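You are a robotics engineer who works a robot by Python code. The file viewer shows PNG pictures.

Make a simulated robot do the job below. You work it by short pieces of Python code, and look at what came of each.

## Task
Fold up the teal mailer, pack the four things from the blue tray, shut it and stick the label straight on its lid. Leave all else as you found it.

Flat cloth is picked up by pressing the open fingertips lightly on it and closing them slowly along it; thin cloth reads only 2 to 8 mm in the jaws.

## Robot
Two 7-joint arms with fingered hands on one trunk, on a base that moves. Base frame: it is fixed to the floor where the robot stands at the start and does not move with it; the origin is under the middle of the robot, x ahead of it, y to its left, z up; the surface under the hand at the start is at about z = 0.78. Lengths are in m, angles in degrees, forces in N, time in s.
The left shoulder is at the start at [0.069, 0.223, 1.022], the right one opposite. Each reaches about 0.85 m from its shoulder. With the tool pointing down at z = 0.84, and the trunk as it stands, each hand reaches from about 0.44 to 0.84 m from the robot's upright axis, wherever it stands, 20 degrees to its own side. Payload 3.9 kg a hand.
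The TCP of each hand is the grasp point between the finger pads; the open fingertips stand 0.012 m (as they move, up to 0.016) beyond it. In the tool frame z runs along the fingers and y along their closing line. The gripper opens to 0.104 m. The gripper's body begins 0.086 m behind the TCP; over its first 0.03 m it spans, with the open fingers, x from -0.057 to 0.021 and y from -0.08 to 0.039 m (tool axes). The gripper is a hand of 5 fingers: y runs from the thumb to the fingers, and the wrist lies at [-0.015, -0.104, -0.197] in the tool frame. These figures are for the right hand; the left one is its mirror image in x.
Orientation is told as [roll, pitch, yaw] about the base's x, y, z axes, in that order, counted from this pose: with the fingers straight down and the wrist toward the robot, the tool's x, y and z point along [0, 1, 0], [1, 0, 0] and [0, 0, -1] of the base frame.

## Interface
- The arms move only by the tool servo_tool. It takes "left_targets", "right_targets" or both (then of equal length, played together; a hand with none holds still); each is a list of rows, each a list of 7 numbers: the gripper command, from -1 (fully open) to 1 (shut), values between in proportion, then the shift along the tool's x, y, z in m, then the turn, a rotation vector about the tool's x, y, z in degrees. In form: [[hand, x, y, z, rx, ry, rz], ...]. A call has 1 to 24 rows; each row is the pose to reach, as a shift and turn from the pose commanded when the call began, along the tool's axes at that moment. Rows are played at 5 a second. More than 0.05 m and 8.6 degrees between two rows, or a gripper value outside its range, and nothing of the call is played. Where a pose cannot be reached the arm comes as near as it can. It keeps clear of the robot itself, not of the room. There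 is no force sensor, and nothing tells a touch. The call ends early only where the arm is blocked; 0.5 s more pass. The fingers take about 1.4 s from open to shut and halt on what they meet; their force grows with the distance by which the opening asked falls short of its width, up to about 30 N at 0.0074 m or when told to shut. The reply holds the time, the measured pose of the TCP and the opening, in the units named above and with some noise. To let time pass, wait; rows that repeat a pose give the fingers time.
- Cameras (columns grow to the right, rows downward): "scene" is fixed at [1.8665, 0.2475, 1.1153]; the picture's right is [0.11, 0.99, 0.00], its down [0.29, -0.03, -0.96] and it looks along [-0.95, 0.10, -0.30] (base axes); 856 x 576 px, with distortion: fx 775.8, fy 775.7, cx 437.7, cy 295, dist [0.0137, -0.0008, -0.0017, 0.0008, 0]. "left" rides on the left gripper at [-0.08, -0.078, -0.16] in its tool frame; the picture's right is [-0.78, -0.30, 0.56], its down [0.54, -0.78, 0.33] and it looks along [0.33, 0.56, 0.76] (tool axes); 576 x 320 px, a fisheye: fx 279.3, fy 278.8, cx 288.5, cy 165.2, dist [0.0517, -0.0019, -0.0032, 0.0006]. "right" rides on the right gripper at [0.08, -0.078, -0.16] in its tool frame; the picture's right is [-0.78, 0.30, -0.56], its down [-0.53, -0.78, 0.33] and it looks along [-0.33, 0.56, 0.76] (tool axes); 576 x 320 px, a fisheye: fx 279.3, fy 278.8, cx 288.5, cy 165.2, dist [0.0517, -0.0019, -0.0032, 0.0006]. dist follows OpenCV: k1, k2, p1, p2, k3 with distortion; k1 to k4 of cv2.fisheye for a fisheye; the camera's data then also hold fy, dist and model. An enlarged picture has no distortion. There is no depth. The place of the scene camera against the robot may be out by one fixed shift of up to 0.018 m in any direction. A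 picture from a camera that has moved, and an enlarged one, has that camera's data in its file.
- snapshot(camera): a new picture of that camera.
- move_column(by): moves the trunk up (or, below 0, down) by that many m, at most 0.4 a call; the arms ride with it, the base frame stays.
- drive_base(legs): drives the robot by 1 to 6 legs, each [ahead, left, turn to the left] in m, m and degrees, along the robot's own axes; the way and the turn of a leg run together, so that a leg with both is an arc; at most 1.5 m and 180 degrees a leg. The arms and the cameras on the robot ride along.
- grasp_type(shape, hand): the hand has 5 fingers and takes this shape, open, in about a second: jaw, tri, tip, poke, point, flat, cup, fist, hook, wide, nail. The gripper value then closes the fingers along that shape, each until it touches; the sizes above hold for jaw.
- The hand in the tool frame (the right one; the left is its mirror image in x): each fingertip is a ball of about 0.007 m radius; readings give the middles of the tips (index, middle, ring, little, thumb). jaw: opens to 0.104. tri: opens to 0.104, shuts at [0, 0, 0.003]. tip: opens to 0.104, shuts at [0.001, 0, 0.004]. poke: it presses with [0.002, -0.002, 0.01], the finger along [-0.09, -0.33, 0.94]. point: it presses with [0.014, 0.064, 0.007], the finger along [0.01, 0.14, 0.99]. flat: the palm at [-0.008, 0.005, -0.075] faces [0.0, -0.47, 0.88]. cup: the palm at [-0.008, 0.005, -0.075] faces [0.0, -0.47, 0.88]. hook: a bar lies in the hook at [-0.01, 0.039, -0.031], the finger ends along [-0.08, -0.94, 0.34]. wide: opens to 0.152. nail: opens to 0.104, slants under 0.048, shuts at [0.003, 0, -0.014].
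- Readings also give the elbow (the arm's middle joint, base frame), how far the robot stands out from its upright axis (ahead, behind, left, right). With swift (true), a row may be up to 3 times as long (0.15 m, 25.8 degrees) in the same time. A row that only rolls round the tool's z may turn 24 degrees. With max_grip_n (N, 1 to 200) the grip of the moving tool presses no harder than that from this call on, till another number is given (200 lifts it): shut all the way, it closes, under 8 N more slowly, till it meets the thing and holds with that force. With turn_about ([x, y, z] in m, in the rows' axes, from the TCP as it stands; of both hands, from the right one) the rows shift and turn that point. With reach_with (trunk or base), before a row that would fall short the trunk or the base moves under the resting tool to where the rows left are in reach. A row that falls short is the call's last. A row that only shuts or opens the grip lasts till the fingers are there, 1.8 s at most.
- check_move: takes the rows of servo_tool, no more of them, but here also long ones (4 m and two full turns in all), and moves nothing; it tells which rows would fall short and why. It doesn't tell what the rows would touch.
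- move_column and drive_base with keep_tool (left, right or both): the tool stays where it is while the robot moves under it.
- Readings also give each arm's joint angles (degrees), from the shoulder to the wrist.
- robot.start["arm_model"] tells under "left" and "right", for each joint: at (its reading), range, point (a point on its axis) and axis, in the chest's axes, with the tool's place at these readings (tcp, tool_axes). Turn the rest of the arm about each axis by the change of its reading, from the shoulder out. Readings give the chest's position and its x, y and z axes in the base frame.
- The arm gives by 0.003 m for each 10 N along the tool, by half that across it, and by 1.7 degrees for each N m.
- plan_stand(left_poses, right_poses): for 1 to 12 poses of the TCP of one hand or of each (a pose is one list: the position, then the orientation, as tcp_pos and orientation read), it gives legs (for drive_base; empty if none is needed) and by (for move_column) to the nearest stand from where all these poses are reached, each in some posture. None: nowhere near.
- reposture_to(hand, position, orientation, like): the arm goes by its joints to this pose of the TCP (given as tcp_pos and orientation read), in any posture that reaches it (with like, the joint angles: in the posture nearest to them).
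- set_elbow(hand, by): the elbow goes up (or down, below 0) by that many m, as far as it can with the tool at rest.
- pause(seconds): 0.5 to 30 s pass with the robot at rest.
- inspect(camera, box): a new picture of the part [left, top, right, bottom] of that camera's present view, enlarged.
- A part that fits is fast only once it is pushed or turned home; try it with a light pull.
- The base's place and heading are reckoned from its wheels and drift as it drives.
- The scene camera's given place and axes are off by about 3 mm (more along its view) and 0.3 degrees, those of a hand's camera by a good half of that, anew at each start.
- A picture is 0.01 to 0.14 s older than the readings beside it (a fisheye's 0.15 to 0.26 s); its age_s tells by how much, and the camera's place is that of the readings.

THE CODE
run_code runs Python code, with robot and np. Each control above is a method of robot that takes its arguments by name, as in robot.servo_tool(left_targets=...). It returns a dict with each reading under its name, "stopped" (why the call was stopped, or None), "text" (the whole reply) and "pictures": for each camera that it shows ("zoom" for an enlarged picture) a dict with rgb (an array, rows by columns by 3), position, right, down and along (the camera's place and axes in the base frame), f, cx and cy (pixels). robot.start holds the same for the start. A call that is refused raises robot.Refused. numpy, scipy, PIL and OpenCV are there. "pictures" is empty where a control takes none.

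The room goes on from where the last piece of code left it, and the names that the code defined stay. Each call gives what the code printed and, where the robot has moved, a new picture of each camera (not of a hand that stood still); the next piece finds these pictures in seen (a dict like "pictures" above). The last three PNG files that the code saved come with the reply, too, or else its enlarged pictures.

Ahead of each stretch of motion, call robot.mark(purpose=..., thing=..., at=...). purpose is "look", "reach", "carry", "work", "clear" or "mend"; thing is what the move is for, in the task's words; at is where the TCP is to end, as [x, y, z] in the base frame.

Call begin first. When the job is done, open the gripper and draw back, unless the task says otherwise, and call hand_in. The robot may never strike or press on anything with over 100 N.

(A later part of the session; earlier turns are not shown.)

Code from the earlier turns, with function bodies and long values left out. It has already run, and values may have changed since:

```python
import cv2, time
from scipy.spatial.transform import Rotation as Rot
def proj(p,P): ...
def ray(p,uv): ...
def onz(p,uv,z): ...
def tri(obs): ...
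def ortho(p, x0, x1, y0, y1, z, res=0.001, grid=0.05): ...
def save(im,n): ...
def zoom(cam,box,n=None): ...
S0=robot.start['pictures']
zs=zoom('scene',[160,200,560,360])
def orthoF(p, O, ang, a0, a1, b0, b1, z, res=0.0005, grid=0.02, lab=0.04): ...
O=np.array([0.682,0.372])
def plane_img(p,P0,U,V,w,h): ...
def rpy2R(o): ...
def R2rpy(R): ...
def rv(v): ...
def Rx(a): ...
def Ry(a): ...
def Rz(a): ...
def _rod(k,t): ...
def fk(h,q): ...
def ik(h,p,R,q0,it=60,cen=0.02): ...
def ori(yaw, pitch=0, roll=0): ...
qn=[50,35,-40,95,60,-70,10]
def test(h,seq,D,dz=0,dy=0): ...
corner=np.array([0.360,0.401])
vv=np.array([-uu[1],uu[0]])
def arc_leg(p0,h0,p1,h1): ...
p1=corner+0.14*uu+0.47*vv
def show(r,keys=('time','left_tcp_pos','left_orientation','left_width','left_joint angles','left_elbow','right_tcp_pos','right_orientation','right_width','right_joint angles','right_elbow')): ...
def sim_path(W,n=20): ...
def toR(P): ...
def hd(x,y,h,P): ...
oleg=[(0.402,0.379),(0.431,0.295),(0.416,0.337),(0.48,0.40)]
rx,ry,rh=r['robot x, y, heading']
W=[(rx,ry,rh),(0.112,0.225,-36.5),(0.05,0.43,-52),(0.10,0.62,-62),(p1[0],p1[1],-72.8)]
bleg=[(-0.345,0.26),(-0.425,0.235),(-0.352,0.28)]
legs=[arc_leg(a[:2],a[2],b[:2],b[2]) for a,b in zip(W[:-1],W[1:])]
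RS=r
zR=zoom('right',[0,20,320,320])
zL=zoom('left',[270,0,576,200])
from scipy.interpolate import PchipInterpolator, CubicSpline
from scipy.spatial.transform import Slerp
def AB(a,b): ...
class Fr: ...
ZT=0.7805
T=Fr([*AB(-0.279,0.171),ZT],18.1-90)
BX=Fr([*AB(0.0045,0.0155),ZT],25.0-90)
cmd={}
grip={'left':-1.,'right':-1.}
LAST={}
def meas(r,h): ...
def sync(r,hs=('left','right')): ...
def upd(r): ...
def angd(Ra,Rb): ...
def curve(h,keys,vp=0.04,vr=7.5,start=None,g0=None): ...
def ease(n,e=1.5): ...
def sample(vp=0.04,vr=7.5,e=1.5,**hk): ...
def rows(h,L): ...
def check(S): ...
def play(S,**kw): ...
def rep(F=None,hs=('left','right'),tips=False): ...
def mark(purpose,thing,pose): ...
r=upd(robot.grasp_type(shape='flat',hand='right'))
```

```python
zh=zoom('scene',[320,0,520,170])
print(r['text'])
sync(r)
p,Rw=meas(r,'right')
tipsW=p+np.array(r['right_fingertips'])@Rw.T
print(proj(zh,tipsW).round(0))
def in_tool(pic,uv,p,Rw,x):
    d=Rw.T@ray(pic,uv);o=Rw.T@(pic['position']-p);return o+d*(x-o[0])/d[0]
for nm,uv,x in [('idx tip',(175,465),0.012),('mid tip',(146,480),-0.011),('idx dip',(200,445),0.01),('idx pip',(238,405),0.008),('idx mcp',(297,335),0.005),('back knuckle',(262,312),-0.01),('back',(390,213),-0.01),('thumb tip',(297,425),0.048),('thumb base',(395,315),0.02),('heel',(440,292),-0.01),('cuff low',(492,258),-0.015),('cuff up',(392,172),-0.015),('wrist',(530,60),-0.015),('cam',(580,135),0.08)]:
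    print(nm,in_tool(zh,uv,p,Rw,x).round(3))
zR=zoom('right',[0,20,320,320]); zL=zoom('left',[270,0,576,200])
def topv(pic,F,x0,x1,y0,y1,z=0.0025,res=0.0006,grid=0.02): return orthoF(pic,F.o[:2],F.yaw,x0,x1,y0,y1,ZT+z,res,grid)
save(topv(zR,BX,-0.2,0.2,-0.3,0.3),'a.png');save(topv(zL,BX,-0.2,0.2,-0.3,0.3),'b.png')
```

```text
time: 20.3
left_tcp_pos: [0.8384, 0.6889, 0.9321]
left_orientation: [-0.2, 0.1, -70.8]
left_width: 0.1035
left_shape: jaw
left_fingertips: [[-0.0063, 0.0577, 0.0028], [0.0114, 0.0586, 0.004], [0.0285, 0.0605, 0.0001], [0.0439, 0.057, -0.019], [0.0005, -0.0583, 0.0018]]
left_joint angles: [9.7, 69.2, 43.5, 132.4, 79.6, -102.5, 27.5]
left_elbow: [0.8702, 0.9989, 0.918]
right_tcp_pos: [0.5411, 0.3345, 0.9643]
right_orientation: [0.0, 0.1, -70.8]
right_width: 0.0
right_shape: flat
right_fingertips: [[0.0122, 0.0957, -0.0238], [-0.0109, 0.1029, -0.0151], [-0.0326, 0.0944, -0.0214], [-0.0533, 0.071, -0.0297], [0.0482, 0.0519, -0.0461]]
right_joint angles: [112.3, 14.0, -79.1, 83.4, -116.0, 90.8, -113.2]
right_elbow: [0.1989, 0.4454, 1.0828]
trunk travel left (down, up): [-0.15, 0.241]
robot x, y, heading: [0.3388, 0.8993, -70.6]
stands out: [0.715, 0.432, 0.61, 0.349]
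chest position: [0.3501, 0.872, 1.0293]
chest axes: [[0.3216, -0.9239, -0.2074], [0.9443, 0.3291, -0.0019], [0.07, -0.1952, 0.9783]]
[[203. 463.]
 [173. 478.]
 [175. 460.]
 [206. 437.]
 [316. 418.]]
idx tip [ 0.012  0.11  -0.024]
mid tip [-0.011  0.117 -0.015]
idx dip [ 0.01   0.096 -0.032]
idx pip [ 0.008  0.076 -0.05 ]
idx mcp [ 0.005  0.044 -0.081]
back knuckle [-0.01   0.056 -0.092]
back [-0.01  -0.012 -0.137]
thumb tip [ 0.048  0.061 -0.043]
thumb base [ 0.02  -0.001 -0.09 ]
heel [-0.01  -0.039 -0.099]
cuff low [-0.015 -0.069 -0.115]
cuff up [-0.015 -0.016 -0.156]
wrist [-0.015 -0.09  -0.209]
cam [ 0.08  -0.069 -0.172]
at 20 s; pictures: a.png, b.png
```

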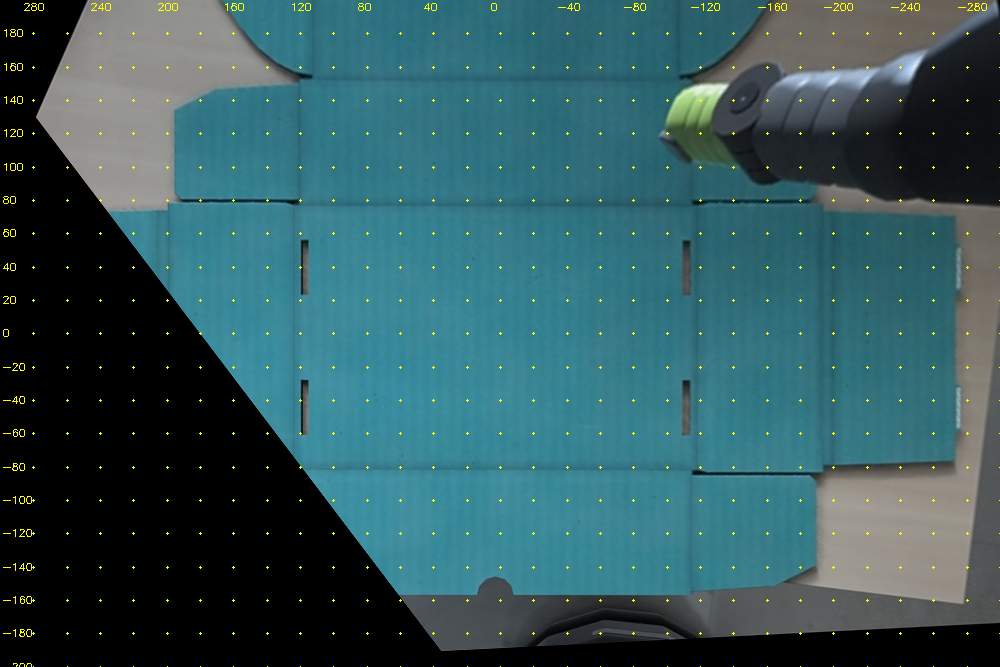

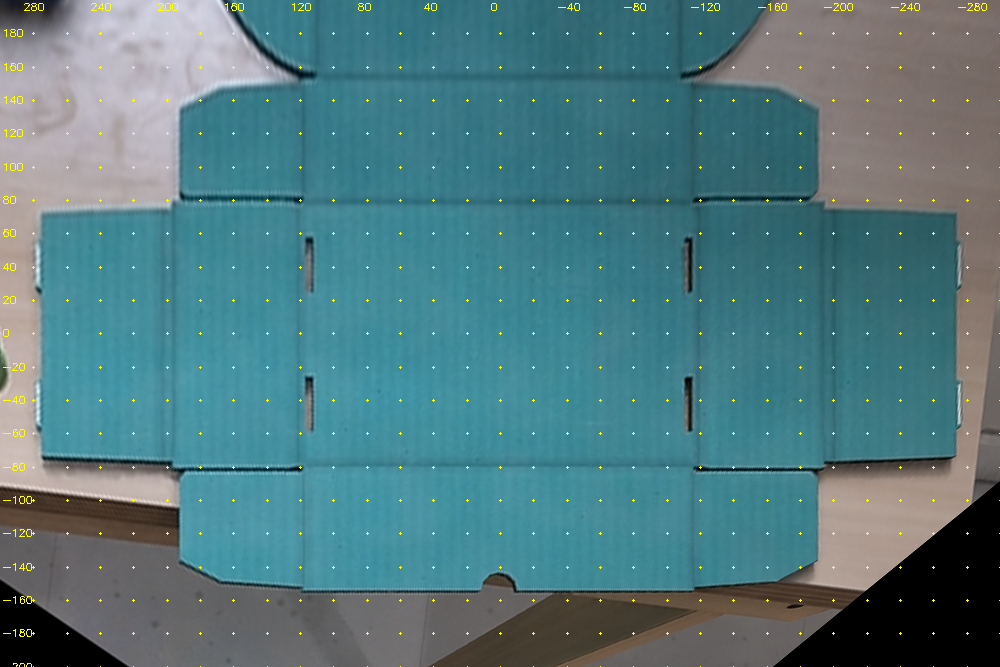

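```python
BX=BX.sub(-0.001,0.002,0)
FT=np.array([-0.0109,0.1029,-0.0151])
def mir(h,v): return np.array(v)*([1,1,1] if h=='right' else [-1,1,1])
def chest(): return np.array(LAST['chest position']),Rot.from_matrix(np.array(LAST['chest axes']).T).as_matrix()
def ikw(h,pose,q0=None,cen=0.05,it=120):
    Cc,Rc=chest(); q,e,a,pts=ik(h,Rc.T@(pose[0]-Cc),Rc.T@pose[1],LAST[h+'_joint angles'] if q0 is None else q0,it=it,cen=cen)
    return q,e,a,Cc+pts@Rc.T
def fkw(h,q):
    Cc,Rc=chest();P,Q,pts,_=fk(h,q);return Cc+Rc@P,Rc@Q,Cc+pts@Rc.T
def track(h,L,q0=None,every=1):
    q=LAST[h+'_joint angles'] if q0 is None else q0
    for i,k in enumerate(L):
        q,e,a,W=ikw(h,k,q,cen=0.02,it=30)
        if i%every==0 or i==len(L)-1 or e>0.002: print(' ',i,q.round(0),'err %.3f %.1f'%(e,a),'elb',T.l(W[3]).round(2),'wr',T.l(W[5]).round(2))
    return q
def fw(th,y=0.06,yaw=30,p0=38,p1=22):
    t=np.radians(th);rr=0.060-0.004*max(t,0);d=0.0083
    return BX.pose([-0.079-rr*np.cos(t)-d*np.sin(t),y,0.00125+rr*np.sin(t)-d*np.cos(t)],ori(yaw,p0+(p1-p0)*max(th,0)/110),FT)
pre=BX.pose([-0.20,0.02,0.06],ori(30,30),FT)
q1,e,a,W=ikw('right',pre,qn);print(q1.round(0),e,a,T.l(W).round(2))
q0=np.array(LAST['right_joint angles'])
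for u in np.linspace(0,1,9):
    P,Q,W=fkw('right',q0+(q1-q0)*u);print(BX.l(P).round(2),'tip',BX.l(P+Q@FT).round(2),'cam',BX.l(P+Q@[0.08,-0.078,-0.16]).round(2),'elb',BX.l(W[3]).round(2))
track('right',[BX.pose([-0.175,0.04,-0.02],ori(30,38),FT)]+[fw(t) for t in (-10,0,30,60,90,110)],q1)
```

```text
[ 29.   7. -74. 136. -25. -81.  38.] 1.3500673839859992e-05 0.0009516430578371039 [[-0.4  -0.02  0.24]
 [-0.4  -0.09  0.24]
 [-0.37 -0.1   0.15]
 [-0.3  -0.11 -0.07]
 [-0.29 -0.03 -0.02]
 [-0.29  0.13  0.11]
 [-0.25  0.16  0.09]]
[-0.01 -0.15  0.18] tip [ 0.09 -0.17  0.2 ] cam [-0.08 -0.07  0.34] elb [-0.25 -0.42  0.3 ]
[-0.07 -0.02  0.12] tip [ 0.03 -0.04  0.1 ] cam [-0.1  -0.04  0.32] elb [-0.25 -0.41  0.25]
[-0.16  0.07  0.13] tip [-0.08  0.08  0.07] cam [-0.11 -0.04  0.28] elb [-0.25 -0.41  0.19]
[-0.22  0.11  0.18] tip [-0.18  0.15  0.09] cam [-0.12 -0.05  0.23] elb [-0.26 -0.4   0.13]
[-0.22  0.11  0.23] tip [-0.25  0.17  0.15] cam [-0.15 -0.06  0.15] elb [-0.29 -0.39  0.08]
[-0.2   0.07  0.23] tip [-0.26  0.16  0.21] cam [-0.22 -0.05  0.07] elb [-0.32 -0.39  0.03]
[-0.18  0.04  0.17] tip [-0.22  0.12  0.22] cam [-0.31 -0.03  0.04] elb [-0.36 -0.38 -0.01]
[-0.2   0.01  0.08] tip [-0.19  0.07  0.17] cam [-0.4  -0.01  0.06] elb [-0.41 -0.37 -0.05]
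[-0.28 -0.01 -0.  ] tip [-0.2   0.02  0.06] cam [-0.44 -0.02  0.1 ] elb [-0.47 -0.36 -0.07]
  0 [ 23.  13. -75. 117. -41. -54.  55.] err 0.000 0.0 elb [-0.32 -0.14 -0.08] wr [-0.27  0.15 -0.  ]
  1 [ 28.   8. -73. 111. -36. -53.  54.] err 0.000 0.0 elb [-0.3  -0.11 -0.07] wr [-0.24  0.17 -0.  ]
  2 [ 28.   8. -73. 112. -35. -54.  53.] err 0.000 0.0 elb [-0.3  -0.11 -0.07] wr [-0.24  0.17  0.01]
  3 [ 33.   5. -72. 118. -25. -65.  45.] err 0.000 0.0 elb [-0.27 -0.1  -0.06] wr [-0.23  0.18  0.06]
  4 [ 38.   2. -68. 119. -15. -73.  40.] err 0.000 0.0 elb [-0.24 -0.08 -0.05] wr [-0.21  0.18  0.1 ]
  5 [ 43.  -1. -64. 116.  -6. -78.  37.] err 0.000 0.0 elb [-0.22 -0.06 -0.03] wr [-0.18  0.19  0.13]
  6 [ 46.  -2. -61. 113.  -1. -80.  35.] err 0.000 0.0 elb [-0.2  -0.06 -0.02] wr [-0.16  0.19  0.14]
at 20 s; pictures: none, as the robot has not moved
```

```python
pre=BX.pose([-0.21,-0.05,0.06],ori(35,32),FT)
q1,e,a,W=ikw('right',pre,[25,35,-55,135,0,-60,30],cen=0.0);print(q1.round(0),e,a,T.l(W[3]).round(2))
for u in np.linspace(0,1,7):
    P,Q,W=fkw('right',q0+(q1-q0)*u);print(BX.l(P).round(2),'tip',BX.l(P+Q@FT).round(2),'cam',BX.l(P+Q@[0.08,-0.078,-0.16]).round(2),'elb',BX.l(W[3]).round(2))
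mark('reach','teal mailer front wall',pre)
r=upd(robot.reposture_to(hand='right',position=pre[0].tolist(),orientation=R2rpy(pre[1]).tolist(),like=q1.tolist()))
cmd['right']=pre;print(r['stopped'],r['text'].split('\n')[-1]);rep(tips=True)
```

```text
[ 23.  24. -64. 142. -15. -64.  35.] 0.022224989552106007 0.5040329797841602 [-0.33 -0.21 -0.06]
[-0.01 -0.15  0.18] tip [ 0.09 -0.17  0.2 ] cam [-0.08 -0.07  0.34] elb [-0.25 -0.42  0.3 ]
[-0.1  -0.01  0.12] tip [-0.01 -0.02  0.08] cam [-0.1  -0.06  0.31] elb [-0.25 -0.43  0.22]
[-0.19  0.06  0.16] tip [-0.14  0.08  0.06] cam [-0.1  -0.09  0.24] elb [-0.27 -0.43  0.14]
[-0.21  0.06  0.21] tip [-0.23  0.12  0.13] cam [-0.14 -0.11  0.14] elb [-0.31 -0.44  0.07]
[-0.17  0.    0.19] tip [-0.24  0.09  0.19] cam [-0.23 -0.11  0.04] elb [-0.36 -0.44  0.01]
[-0.18 -0.04  0.09] tip [-0.19  0.03  0.17] cam [-0.36 -0.09  0.03] elb [-0.43 -0.45 -0.03]
[-0.27 -0.08 -0.02] tip [-0.2  -0.04  0.05] cam [-0.44 -0.1   0.07] elb [-0.51 -0.45 -0.06]
Traceback (most recent call last):
  File "code28", line 7, in <module>
    r=upd(robot.reposture_to(hand='right',position=pre[0].tolist(),orientation=R2rpy(pre[1]).tolist(),like=q1.tolist()))
          ~~~~~~~~~~~~~~~~~~^^^^^^^^^^^^^^^^^^^^^^^^^^^^^^^^^^^^^^^^^^^^^^^^^^^^^^^^^^^^^^^^^^^^^^^^^^^^^^^^^^^^^^^^^^^
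Refused: it found no way there; nothing moved
at 20 s; pictures: scene
```

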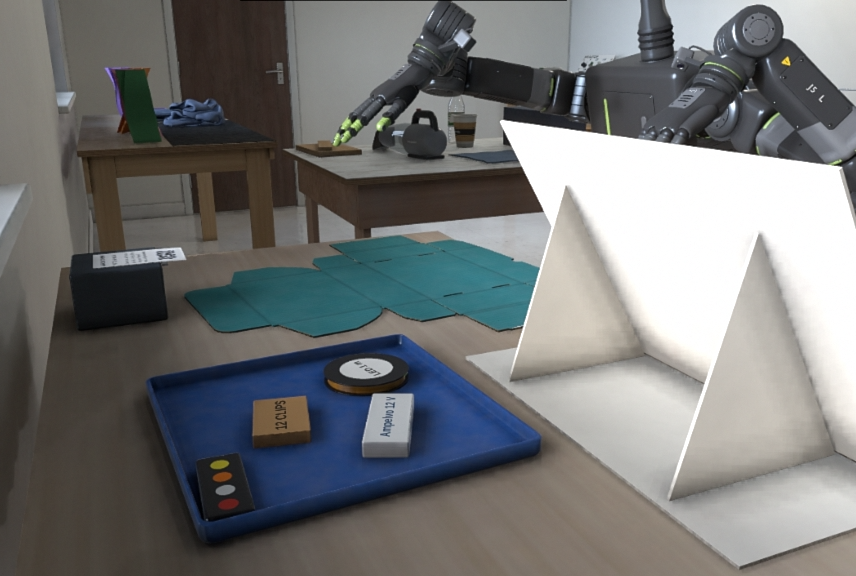

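```python
pre=BX.pose([-0.185,0.02,0.04],ori(32,36),FT)
q1,e,a,W=ikw('right',pre,[25,35,-65,125,0,-60,30],cen=0.0);print(q1.round(0),e,a,T.l(W[3]).round(2))
assert e<0.001
for u in np.linspace(0,1,7):
    P,Q,W=fkw('right',q0+(q1-q0)*u);print(BX.l(P).round(2),'tip',BX.l(P+Q@FT).round(2),'cam',BX.l(P+Q@[0.08,-0.078,-0.16]).round(2),'elb',BX.l(W[3]).round(2))
mark('reach','teal mailer front wall',pre)
r=upd(robot.reposture_to(hand='right',position=pre[0].tolist(),orientation=R2rpy(pre[1]).tolist(),like=q1.tolist()))
cmd['right']=pre;print(r['stopped'],r['text'].split('\n')[-1]);rep(tips=True)
```

```text
[ 21.  12. -68. 131. -28. -61.  37.] 2.7336071744532853e-16 4.637256853900771e-14 [-0.34 -0.14 -0.08]
[-0.01 -0.15  0.18] tip [ 0.09 -0.17  0.2 ] cam [-0.08 -0.07  0.34] elb [-0.25 -0.42  0.3 ]
[-0.1  -0.    0.11] tip [ 0.   -0.02  0.07] cam [-0.1  -0.04  0.3 ] elb [-0.25 -0.41  0.22]
[-0.19  0.09  0.13] tip [-0.14  0.1   0.04] cam [-0.1  -0.06  0.23] elb [-0.26 -0.41  0.14]
[-0.21  0.1   0.18] tip [-0.23  0.15  0.1 ] cam [-0.13 -0.07  0.12] elb [-0.3  -0.41  0.06]
[-0.18  0.06  0.17] tip [-0.24  0.14  0.17] cam [-0.23 -0.06  0.02] elb [-0.36 -0.4  -0.  ]
[-0.18  0.02  0.08] tip [-0.19  0.09  0.16] cam [-0.35 -0.03  0.01] elb [-0.43 -0.39 -0.05]
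[-0.25 -0.01 -0.03] tip [-0.19  0.02  0.04] cam [-0.43 -0.03  0.05] elb [-0.51 -0.38 -0.08]
None chest axes: [[0.3216, -0.924, -0.207], [0.9443, 0.3291, -0.0019], [0.0699, -0.1948, 0.9783]]
left t 25.3 tcp [-205.1  268.9  151.8] dev mm [-0.4 -0.   0.2] deg 0.0 w 0.1035 q [  10   69   43  132   80 -102   28] elb [-0.4   0.67  0.14]
   tips [[-148.4, 256.8, 148.9], [-145.7, 274.3, 147.7], [-142.1, 291.1, 151.5], [-144.0, 306.9, 170.5], [-263.1, 275.3, 150.1]]
right t 25.3 tcp [-253.2   -9.3  -32.4] dev mm [0.7 0.9 0.3] deg 0.2 w 0.0 q [ 51  17 -93 131 -27 -76  67] elb [-0.19 -0.16 -0.01]
   tips [[-204.8, 34.0, 39.7], [-184.0, 21.7, 45.4], [-180.4, -2.3, 44.9], [-189.5, -34.3, 41.2], [-259.6, 35.0, 37.7]]
at 25 s; pictures: scene, right
```

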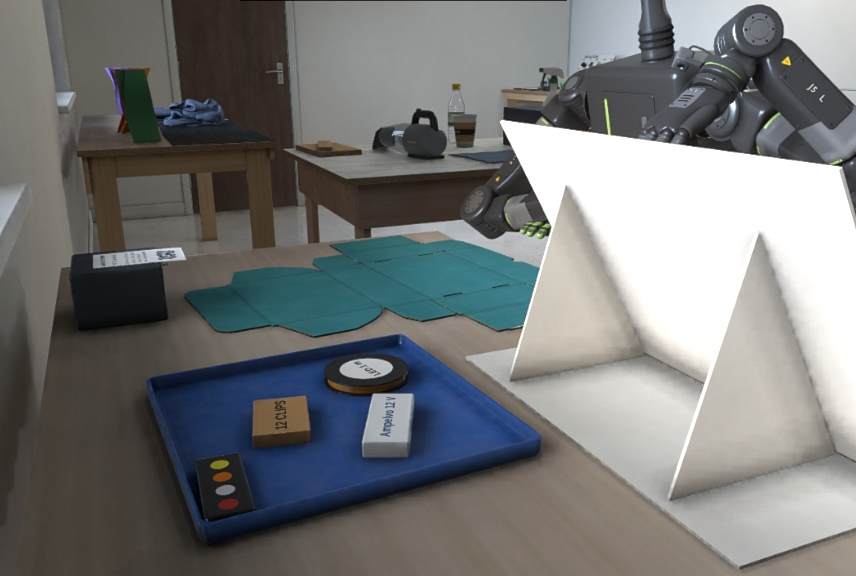

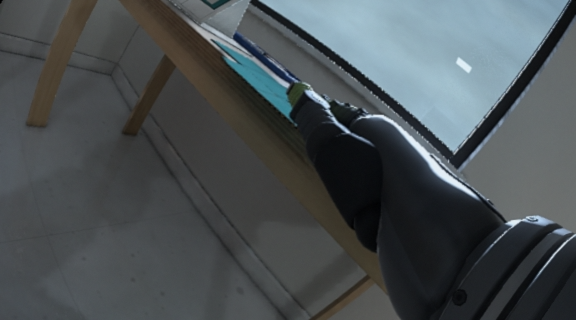

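```python
print(LAST['right_fingertips'])
FTS=np.array(LAST['right_fingertips']);FT=FTS[1].copy()
RH=ori(-53,0.8)
Lk=[BX.pose([-0.01,0.085,0.075],ori(-48,0.8)),BX.pose([0.025,0.05,0.025],RH),BX.pose([0.025,0.05,0.0115],RH)]
Rk=[BX.pose([-0.182,0.035,0.0],ori(30,38),FT),BX.pose([-0.172,0.045,-0.019],ori(30,38),FT),BX.pose([-0.142,0.06,-0.017],ori(30,38),FT)]
S=sample(left=Lk,right=Rk,vp=0.035,e=2.5)
if check(S):
    mark('reach','teal mailer',Lk[-1]); r=play(S); rep(tips=True)
```

```text
[[0.011, 0.0941, -0.0208], [-0.0105, 0.1065, -0.0188], [-0.0328, 0.0984, -0.024], [-0.0551, 0.0763, -0.0354], [0.0408, 0.0558, -0.0463]]
check(13 rows): every row is in reach
NOTE ["left joints allow a turn about the tool's z of: [40.0, -10.0]", "right joints allow a turn about the tool's z of: [60.0, -120.0]"]
left t 28.3 tcp [26.8 48.9 12.5] dev mm [ 1.8 -1.1  1. ] deg 0.4 w 0.1035 q [-57 137  51  86 124 -32 -24] elb [-0.17  0.57  0.32]
   tips [[56.7, -0.9, 10.5], [71.4, 9.0, 9.4], [86.1, 17.9, 13.4], [96.0, 30.2, 32.5], [-8.0, 95.6, 9.9]]
right t 28.3 tcp [-209.    32.1  -97.4] dev mm [ 0.9 -0.8 -0. ] deg 0.2 w 0.0 q [ 48  11 -93 111 -35 -66  76] elb [-0.21 -0.13 -0.02]
   tips [[-161.5, 72.6, -23.1], [-141.2, 59.5, -17.0], [-138.4, 35.4, -17.8], [-148.4, 3.9, -22.3], [-216.1, 75.4, -26.7]]
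at 28 s; pictures: scene, right, left
```

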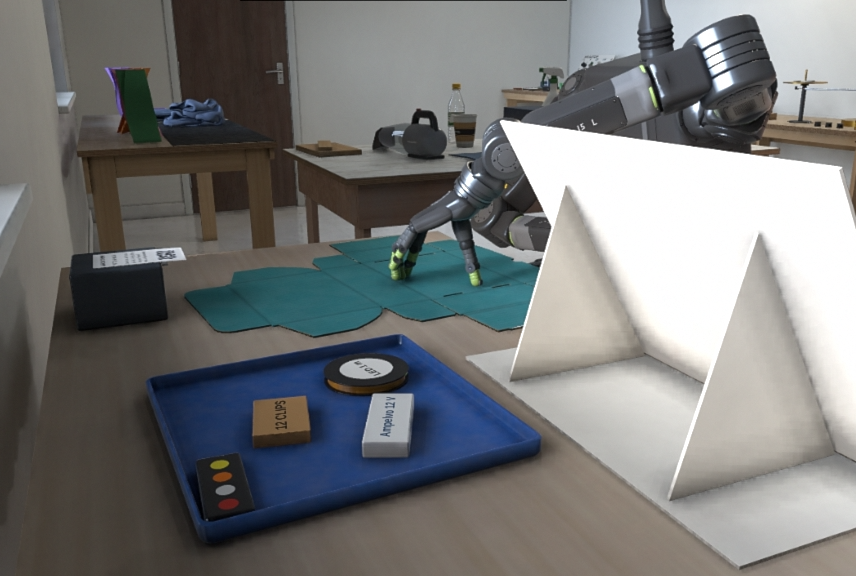

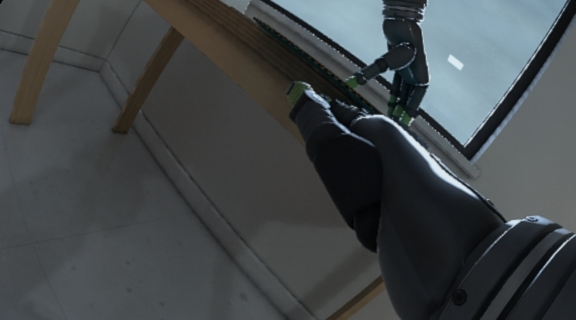

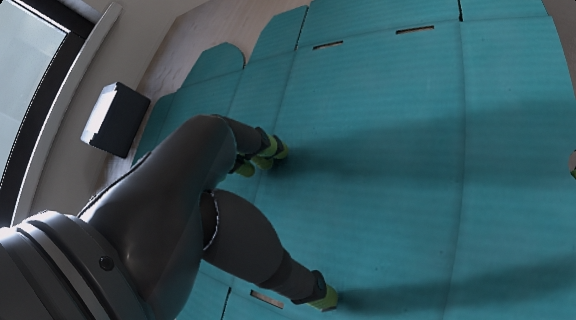

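```python
def play(S,**kw):
    n=len(next(iter(S.values()))); m=int(np.ceil(n/24)); cut=np.round(np.linspace(0,n,m+1)).astype(int)
    for a,b in zip(cut[:-1],cut[1:]):
        r=upd(robot.servo_tool(**{h+'_targets':rows(h,S[h][a:b]) for h in S},**kw))
        for h in S: cmd[h]=S[h][b-1][:2]; grip[h]=S[h][b-1][2]
        extra=[l for l in r['text'].split('\n') if (':' not in l or l.split(':')[0] not in RS) and 'joints allow' not in l]
        if extra: print('NOTE',extra)
        if r['stopped'] or any('short' in l for l in extra):
            print('STOPPED',r['stopped']); 
            if 'now the measured' in r['text']: sync(r)
            raise RuntimeError('stopped')
    return r
Rk=[fw(t,p1=26) for t in np.linspace(-3,112,13)]
S=sample(right=Rk,vp=0.012)
n=len(S['right']);pl=BX.pose([0.025,0.05,0.0105],RH);S['left']=[(pl[0],pl[1],-1.)]*n
if check(S):
    mark('work','teal mailer front wall',Rk[-1]); r=play(S); rep(tips=True)
    zoom('scene',[320,180,560,330],'a.png')
```

```text
check(12 rows): every row is in reach
left t 31.2 tcp [27.1 48.5 14.3] dev mm [ 2.1 -1.5  3.8] deg 0.5 w 0.1039 q [-57 137  51  85 124 -32 -24] elb [-0.17  0.57  0.32]
   tips [[57.1, -1.2, 12.5], [72.2, 7.6, 11.2], [86.4, 17.7, 15.5], [96.2, 30.0, 34.6], [-12.9, 92.3, 10.7]]
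right t 31.2 tcp [-149.7   27.3  -10. ] dev mm [-1.4  2.1  0.5] deg 0.4 w 0.0 q [ 63   7 -79 114   1 -74  60] elb [-0.14 -0.11  0.04]
   tips [[-91.6, 74.5, 50.1], [-68.5, 62.0, 57.2], [-64.9, 37.5, 62.7], [-76.4, 6.2, 55.4], [-144.6, 77.5, 56.2]]
at 31 s; pictures: scene, right, a.png
```

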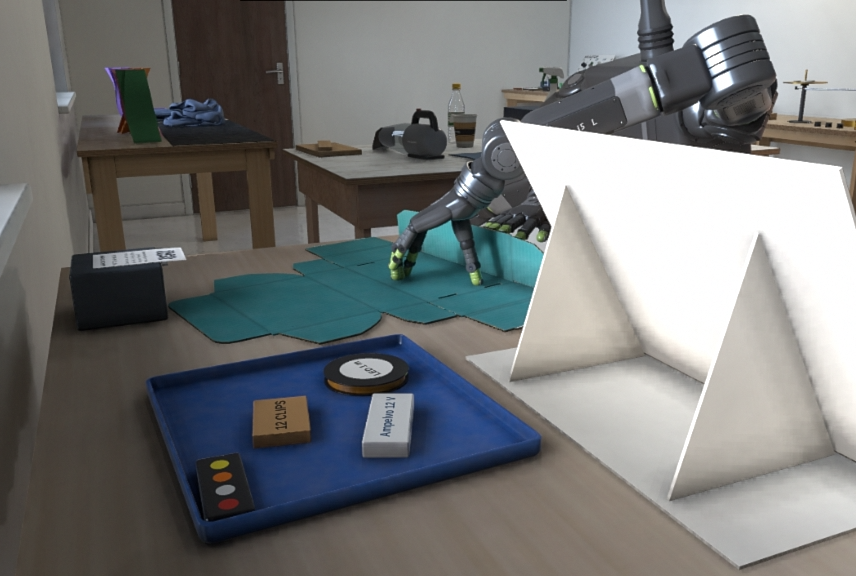

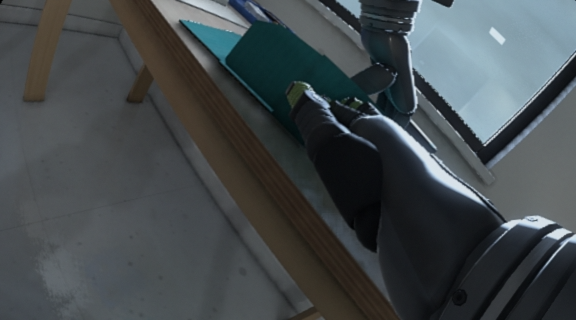

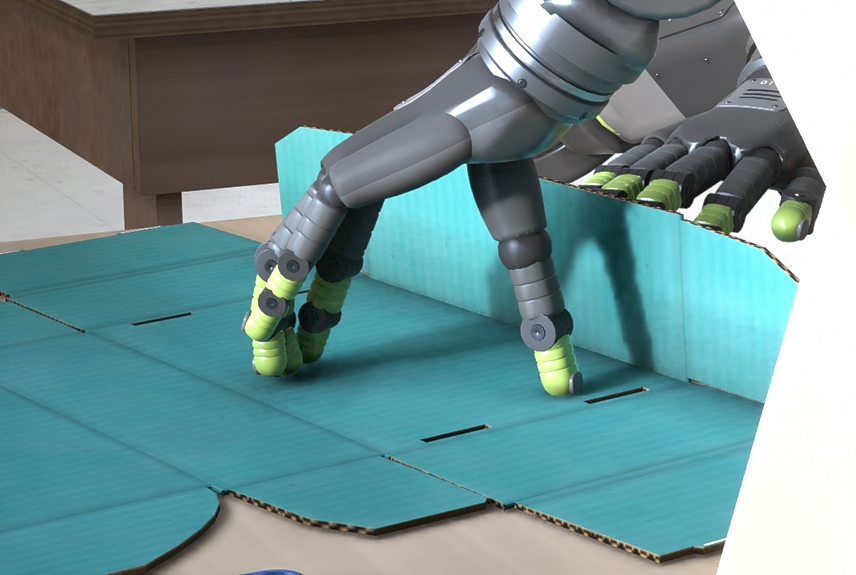

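```python
sL=robot.snapshot(camera='left')['pictures']['left'];save(sL['rgb'],'a.png')
zL=zoom('left',[256,0,576,320],'b.png')
save(topv(zL,BX,-0.2,0.3,-0.3,0.25),'c.png')
print(LAST['right_fingertips'],LAST['left_fingertips'])
```

```text
[[0.0116, 0.0929, -0.0213], [-0.0108, 0.1083, -0.0216], [-0.0338, 0.1025, -0.0306], [-0.0551, 0.0763, -0.0354], [0.0408, 0.0558, -0.0463]] [[-0.0063, 0.0577, 0.0028], [0.0111, 0.0598, 0.0042], [0.0285, 0.0605, 0.0001], [0.0439, 0.057, -0.019], [-0.0053, -0.0591, 0.0025]]
at 31 s; pictures: a.png, b.png, c.png
```

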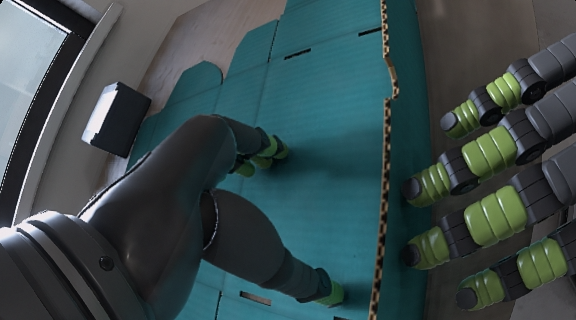

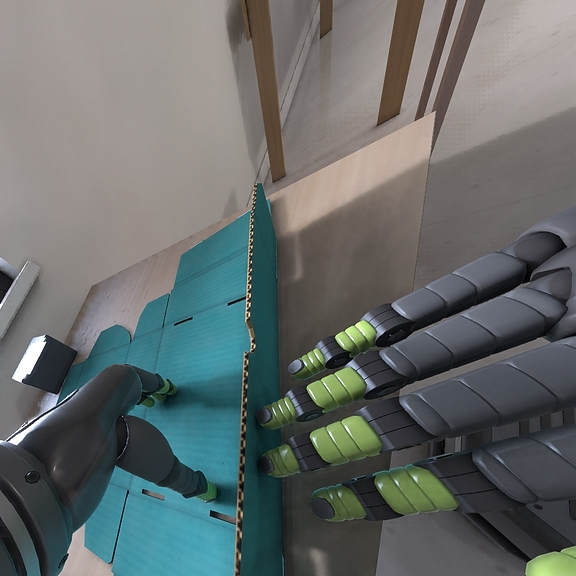

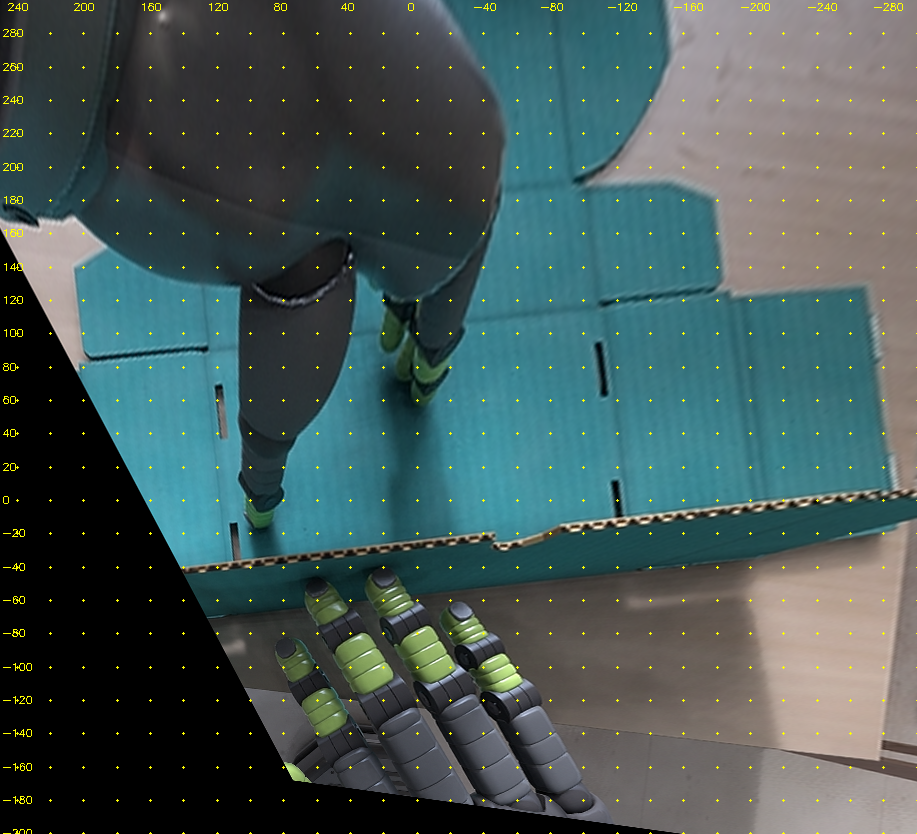

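```python
from scipy.optimize import least_squares
ANG=dict(f=0,b=0,lid=0,tuck=0,efl=0,efr=0,ebl=0,ebr=0,sl=0,sr=0,rl=0,rr=0,il=0,ir=0,dl=0,dr=0)
def H(R=np.eye(3),t=(0,0,0)):
    M=np.eye(4);M[:3,:3]=R;M[:3,3]=t;return M
def model(a):
    # each panel: frame with x running out from its hinge, z toward the inner face; mid-plane
    P={};B=H(Ry(a.get('pitch',0))@Rx(a.get('roll',0)),(0,0,0.00125+a.get('z',0)))
    def hinge(M,t,yaw,ang): return M@H(Rz(yaw)@Ry(-ang),t)
    def rect(l,w): return [(0,-w),(l,-w),(l,w),(0,w)]
    P['base']=(B,[(-0.079,-0.1185),(0.079,-0.1185),(0.079,0.1185),(-0.079,0.1185)])
    Fw=hinge(B,(-0.079,0,0),180,a['f']);Bw=hinge(B,(0.079,0,0),0,a['b'])
    P['f']=(Fw,rect(0.075,0.117));P['b']=(Bw,rect(0.075,0.117))
    for nm,M,s in (('efl',Fw,-1),('efr',Fw,1),('ebl',Bw,1),('ebr',Bw,-1)):
        P[nm]=(hinge(M,(0,s*0.117,0),s*90,a[nm]),[(x,-s*y) for x,y in [(0,0.003),(0.0745,0.003),(0.0745,0.057),(0.052,0.069),(0,0.072)]])
    Ld=hinge(Bw,(0.075,0,0),0,a['lid']);P['lid']=(Ld,rect(0.154,0.109))
    P['tuck']=(hinge(Ld,(0.154,0,0),0,a['tuck']),[(0,-0.104),(0.05,-0.104),(0.063,-0.099),(0.068,-0.086),(0.068,0.086),(0.063,0.099),(0.05,0.104),(0,0.104)])
    for k,s in (('l',1),('r',-1)):
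        P['d'+k]=(hinge(Ld,(0,s*0.109,0),s*90,a['d'+k]),[(x,-s*y) for x,y in [(0,0.002),(0.022,0.012),(0.047,0.035),(0.067,0.066),(0.067,0.124),(0,0.146)]])
        So=hinge(B,(0,s*0.1185,0),s*90,a['s'+k]);P['s'+k]=(So,rect(0.0767,0.080))
        Ro=hinge(So,(0.0767,0,0),0,a['r'+k]);P['r'+k]=(Ro,rect(0.0065,0.076))
        In=hinge(Ro,(0.0065,0,0),0,a['i'+k]);P['i'+k]=(In,[(0,-0.076),(0.0723,-0.074),(0.0723,0.074),(0,0.076)])
        for j,c in (('f',-0.042),('b',0.042)): P['slot'+k+j]=(B,[(c-0.016,s*0.114),(c+0.016,s*0.114)])
    return {k:np.array([(M@[x,y,0,1])[:3] for x,y in pts]) for k,(M,pts) in P.items()}
def overlay(pic,F,a,name=None,scale=1,lab=False):
    im=cv2.resize(pic['rgb'],None,fx=scale,fy=scale,interpolation=cv2.INTER_CUBIC).copy()
    for k,V in model(a).items():
        V=F.w(V)
        for i in range(len(V)):
            seg=V[i]+np.linspace(0,1,12)[:,None]*(V[(i+1)%len(V)]-V[i])
            if ((seg-pic['position'])@pic['along']).min()<0.02: continue
            uv=(proj(pic,seg)+0.5)*scale-0.5
            if np.abs(uv).max()<5000: cv2.polylines(im,[(uv*16).astype(np.int32)],False,(255,60,60),1,cv2.LINE_AA,4)
    if name: save(im,name)
    return im
SCO=np.zeros(3)  # scene camera's shift against the present odometry frame
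def fixs(p):
    q=dict(p)
    if np.linalg.norm(p['position']-S0['scene']['position'])<1e-3:
        q['position']=SR@p['position']+SCO
        for k in ('right','down','along'): q[k]=SR@p[k]
    return q
def fit(obs,F,a,free):
    """obs: (pic,uv,panel,i) corner or (pic,uv,panel,(i,j)) point on edge"""
    def mk(x):
        d=dict(zip(free,x));b=dict(a)
        for k in d:
            if k not in('x','y','yaw'): b[k]=a.get(k,0)+d[k]*(1e-3 if k=='z' else 1)
        return F.sub(d.get('x',0)/1000,d.get('y',0)/1000,d.get('yaw',0)),b
    def res(x):
        G,b=mk(x);M=model(b);out=[]
        for pic,uv,k,i in obs:
            d=ray(pic,uv);o=pic['position']
            if isinstance(i,tuple):
                A,B=G.w(M[k][i[0]]),G.w(M[k][i[1]]);n=np.cross(d,B-A);out.append((A-o)@n/np.linalg.norm(n))
            else:
                v=G.w(M[k][i])-o;v=v-d*(v@d);out+= [v@pic['right'],v@pic['down']]
        return np.array(out)*1000
    s=least_squares(res,np.zeros(len(free)),diff_step=None,x_scale=1.0)
    G,b=mk(s.x);print('fit',{k:round(float(v),1) for k,v in zip(free,s.x)},'->',{k:round(float(b[k]),3 if k=='z' else 1) for k in free if k in b},'T',T.l(G.o).round(4)[:2],round(G.yaw-T.yaw,1),'res',s.fun.round(1))
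    return G,b
# register the scene camera to the present frame, by the blank as it lay
SR=np.eye(3)
M0=model(ANG)
pts=[((52,320),'tuck',None)]
obs0=[((362,211),'ir',2),((516,191),'ir',1),((329,407),'dl',4),((559,374),'ebl',2),((722,394),'il',1),((158,270),'dr',4),((606,322),'slotlb',1),((750,297),'slotlf',0),((458,248),'slotrb',1),((586,231),'slotrf',0)]
def rs(x):
    global SR,SCO
    SR=Rz(x[3]);SCO=np.array(x[:3])+(np.eye(3)-SR)@BX.o;q=fixs(zs)
    return np.concatenate([proj(q,BX.w(M0[k][i]+[0,0,0.00125]))-uv for uv,k,i in obs0]+[np.array(x[:3])*50])
s=least_squares(rs,np.zeros(4));print(s.x,rs(s.x).round(1))
zs2=fixs(zoom('scene',[160,190,560,360]))
B1=BX.sub(0.026,0,6.5);a1=dict(ANG,f=90)
overlay(zs2,B1,a1,'a.png');overlay(zL,B1,a1,'b.png',1.5)
```

```text
[-0.00239826  0.01453204 -0.00132389  1.1154785 ] [-0.7 -2.  -1.4 -1.   1.7  0.3  0.8  0.6 -1.4  3.2 -0.1 -3.2  0.   0.7
 -1.6  1.2  0.8 -0.3  1.4 -1.3 -0.1  0.7 -0.1]
at 31 s; pictures: a.png, b.png
```

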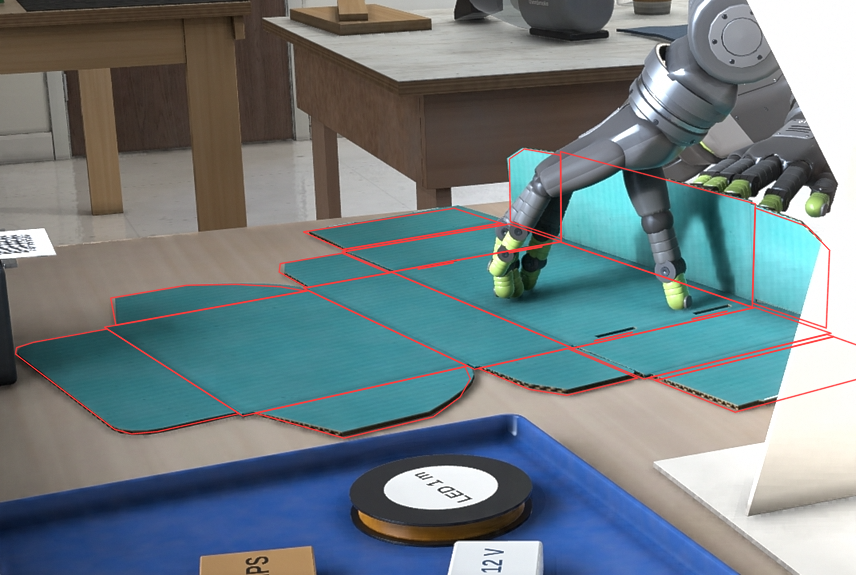

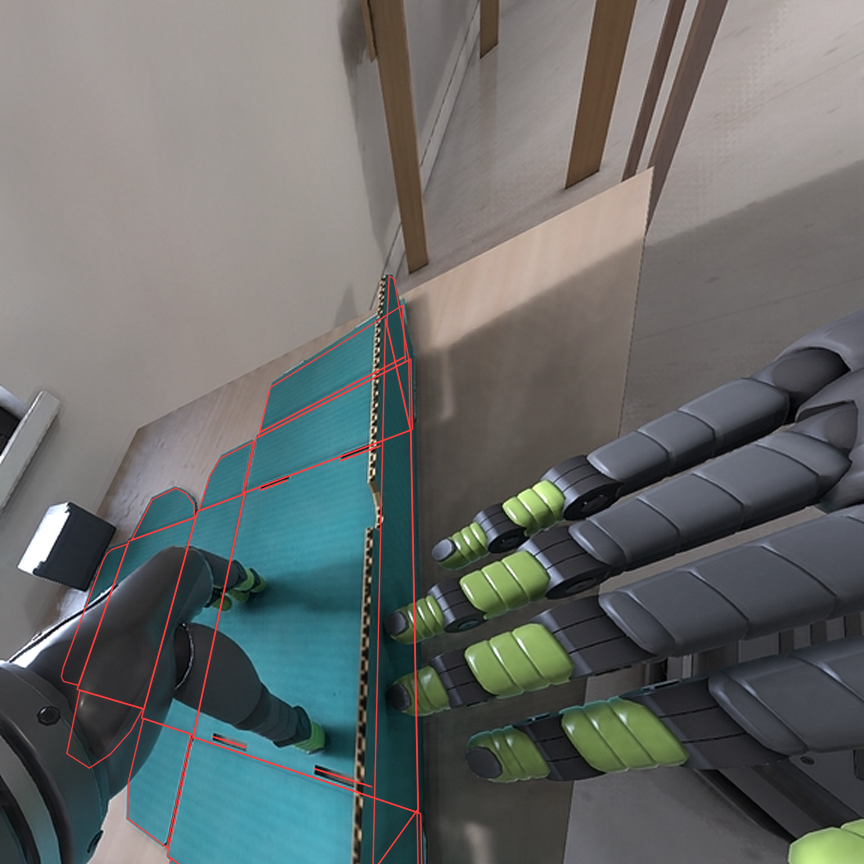

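```python
zd2=zoom('scene',[50,220,230,350],'a.png')
s1=robot.snapshot(camera='scene')['pictures']['scene']
A_=cv2.cvtColor(S0['scene']['rgb'],cv2.COLOR_RGB2GRAY).astype(np.float32)[240:335,65:168];B_=cv2.cvtColor(s1['rgb'],cv2.COLOR_RGB2GRAY).astype(np.float32)[240:335,65:168]
print(cv2.phaseCorrelate(A_,B_))
q=fixs(zd2)
for uv in [(158,489),(549,441)]: print(T.l(onz(q,uv,ZT)).round(3))
print(T.l(B1.w(model(a1)['tuck'])).round(3))
zoom('left',[70,70,170,170],'b.png')
```

```text
((-0.01196635297682036, -0.009607098674834447), 0.9958931686885563)
[0.647 0.366 0.   ]
[0.54  0.365 0.   ]
[[0.474 0.273 0.001]
 [0.522 0.285 0.001]
 [0.534 0.293 0.001]
 [0.536 0.306 0.001]
 [0.496 0.474 0.001]
 [0.488 0.485 0.001]
 [0.474 0.487 0.001]
 [0.426 0.476 0.001]]
at 31 s; pictures: a.png, b.png
```

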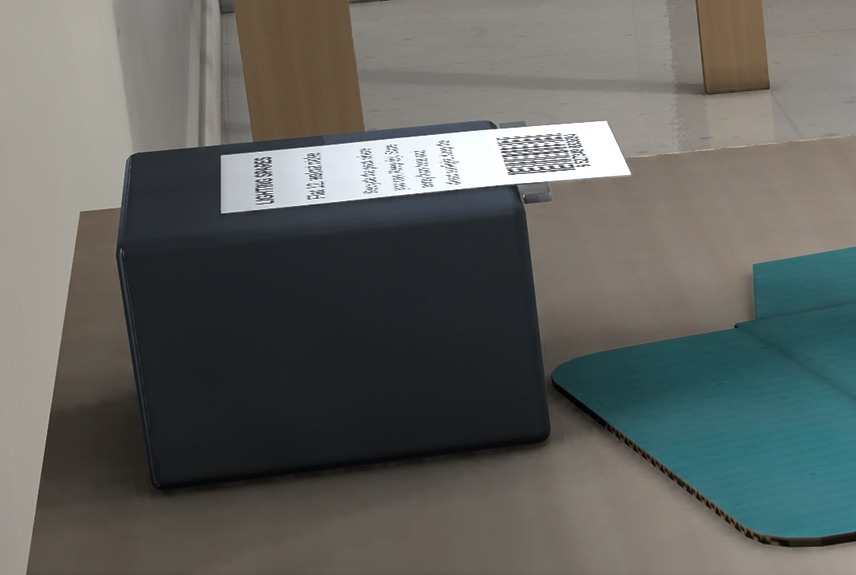

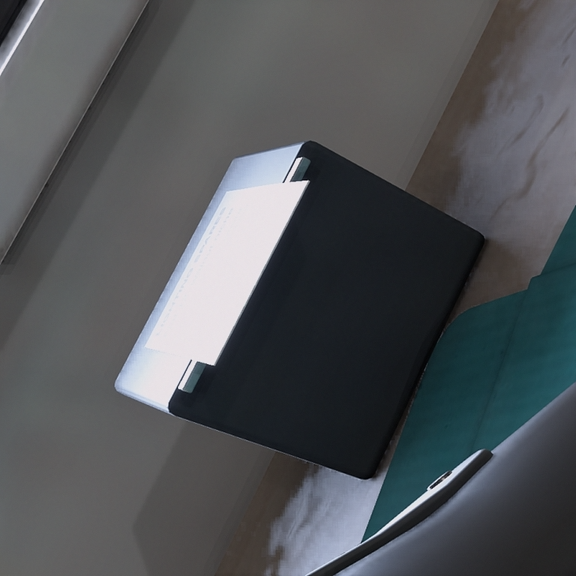

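```python
BXold=BX;BX=B1;ANG['f']=93
pl=BXold.pose([0.025,0.05,0.0065],RH)
p_now=BX.l(cmd['right'][0]+cmd['right'][1]@FT);print(p_now)
Rr=BX.R.T@cmd['right'][1]
def fw2(th,rr=0.050):
    t=np.radians(th);d=0.0095
    return BX.pose([-0.079-rr*np.cos(t)-d*np.sin(t),p_now[1],0.00125+rr*np.sin(t)-d*np.cos(t)],Rr,FT)
Rk=[fw2(t) for t in (100,110,120)]
S=sample(right=Rk,vp=0.007);S['right']=[(*cmd['right'],-1.)]+S['right']
n=len(S['right']);S['left']=[(pl[0],pl[1],-1.)]*n
mark('work','teal mailer front wall',Rk[-1]); r=play(S); rep(tips=True)
zA=fixs(zoom('scene',[320,180,560,330])); lA=robot.snapshot(camera='left')['pictures']['left']
Rk=[fw2(t) for t in (105,90,75)]+[BX.pose([-0.135,p_now[1]-0.01,0.045],Rr,FT)]
mark('clear','teal mailer front wall',Rk[-1]); r=play(sample(right=Rk,vp=0.02)); rep(tips=True)
lB=robot.snapshot(camera='left')['pictures']['left']
overlay(zA,BX,dict(ANG,f=115),'a.png');overlay(lA,BX,dict(ANG,f=115),'b.png',1.6);overlay(lB,BX,dict(ANG,f=90),'c.png',1.6)
```

```text
[-0.08575734  0.070159    0.05274055]
left t 32.9 tcp [ 6.5 49.2 12.2] dev mm [ 1.9 -0.6  5.7] deg 1.1 w 0.094 q [-57 137  51  86 123 -31 -24] elb [-0.17  0.57  0.32]
   tips [[31.0, -3.5, 11.0], [47.0, 3.6, 9.7], [62.2, 12.1, 14.0], [73.1, 23.4, 33.1], [-23.2, 97.5, 9.7]]
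right t 32.9 tcp [-147.1   45.5  -12.1] dev mm [-0.3  0.7  1.8] deg 0.8 w 0.0 q [ 64   7 -78 109   2 -70  59] elb [-0.14 -0.1   0.04]
   tips [[-84.3, 86.5, 48.5], [-64.4, 70.5, 53.2], [-63.7, 46.0, 53.4], [-76.9, 16.4, 53.7], [-136.9, 94.7, 54.2]]
left t 34.6 tcp [ 7. 49. 12.] dev mm [ 2.3 -0.8  5.5] deg 0.6 w 0.0938 q [-57 137  51  86 123 -31 -24] elb [-0.17  0.57  0.32]
   tips [[31.0, -3.9, 10.5], [46.3, 4.1, 10.1], [62.3, 11.4, 13.5], [73.5, 22.6, 32.6], [-22.3, 97.6, 9.8]]
right t 34.6 tcp [-221.6   34.1  -17.8] dev mm [-1.9 -0.7  0.5] deg 0.2 w 0.0 q [ 60  10 -83 123  -4 -80  62] elb [-0.15 -0.12  0.02]
   tips [[-157.9, 75.0, 42.0], [-138.0, 58.9, 46.6], [-137.5, 35.5, 47.7], [-150.7, 4.9, 47.3], [-210.4, 83.4, 48.3]]
at 35 s; pictures: scene, right, left, a.png, b.png, c.png
```

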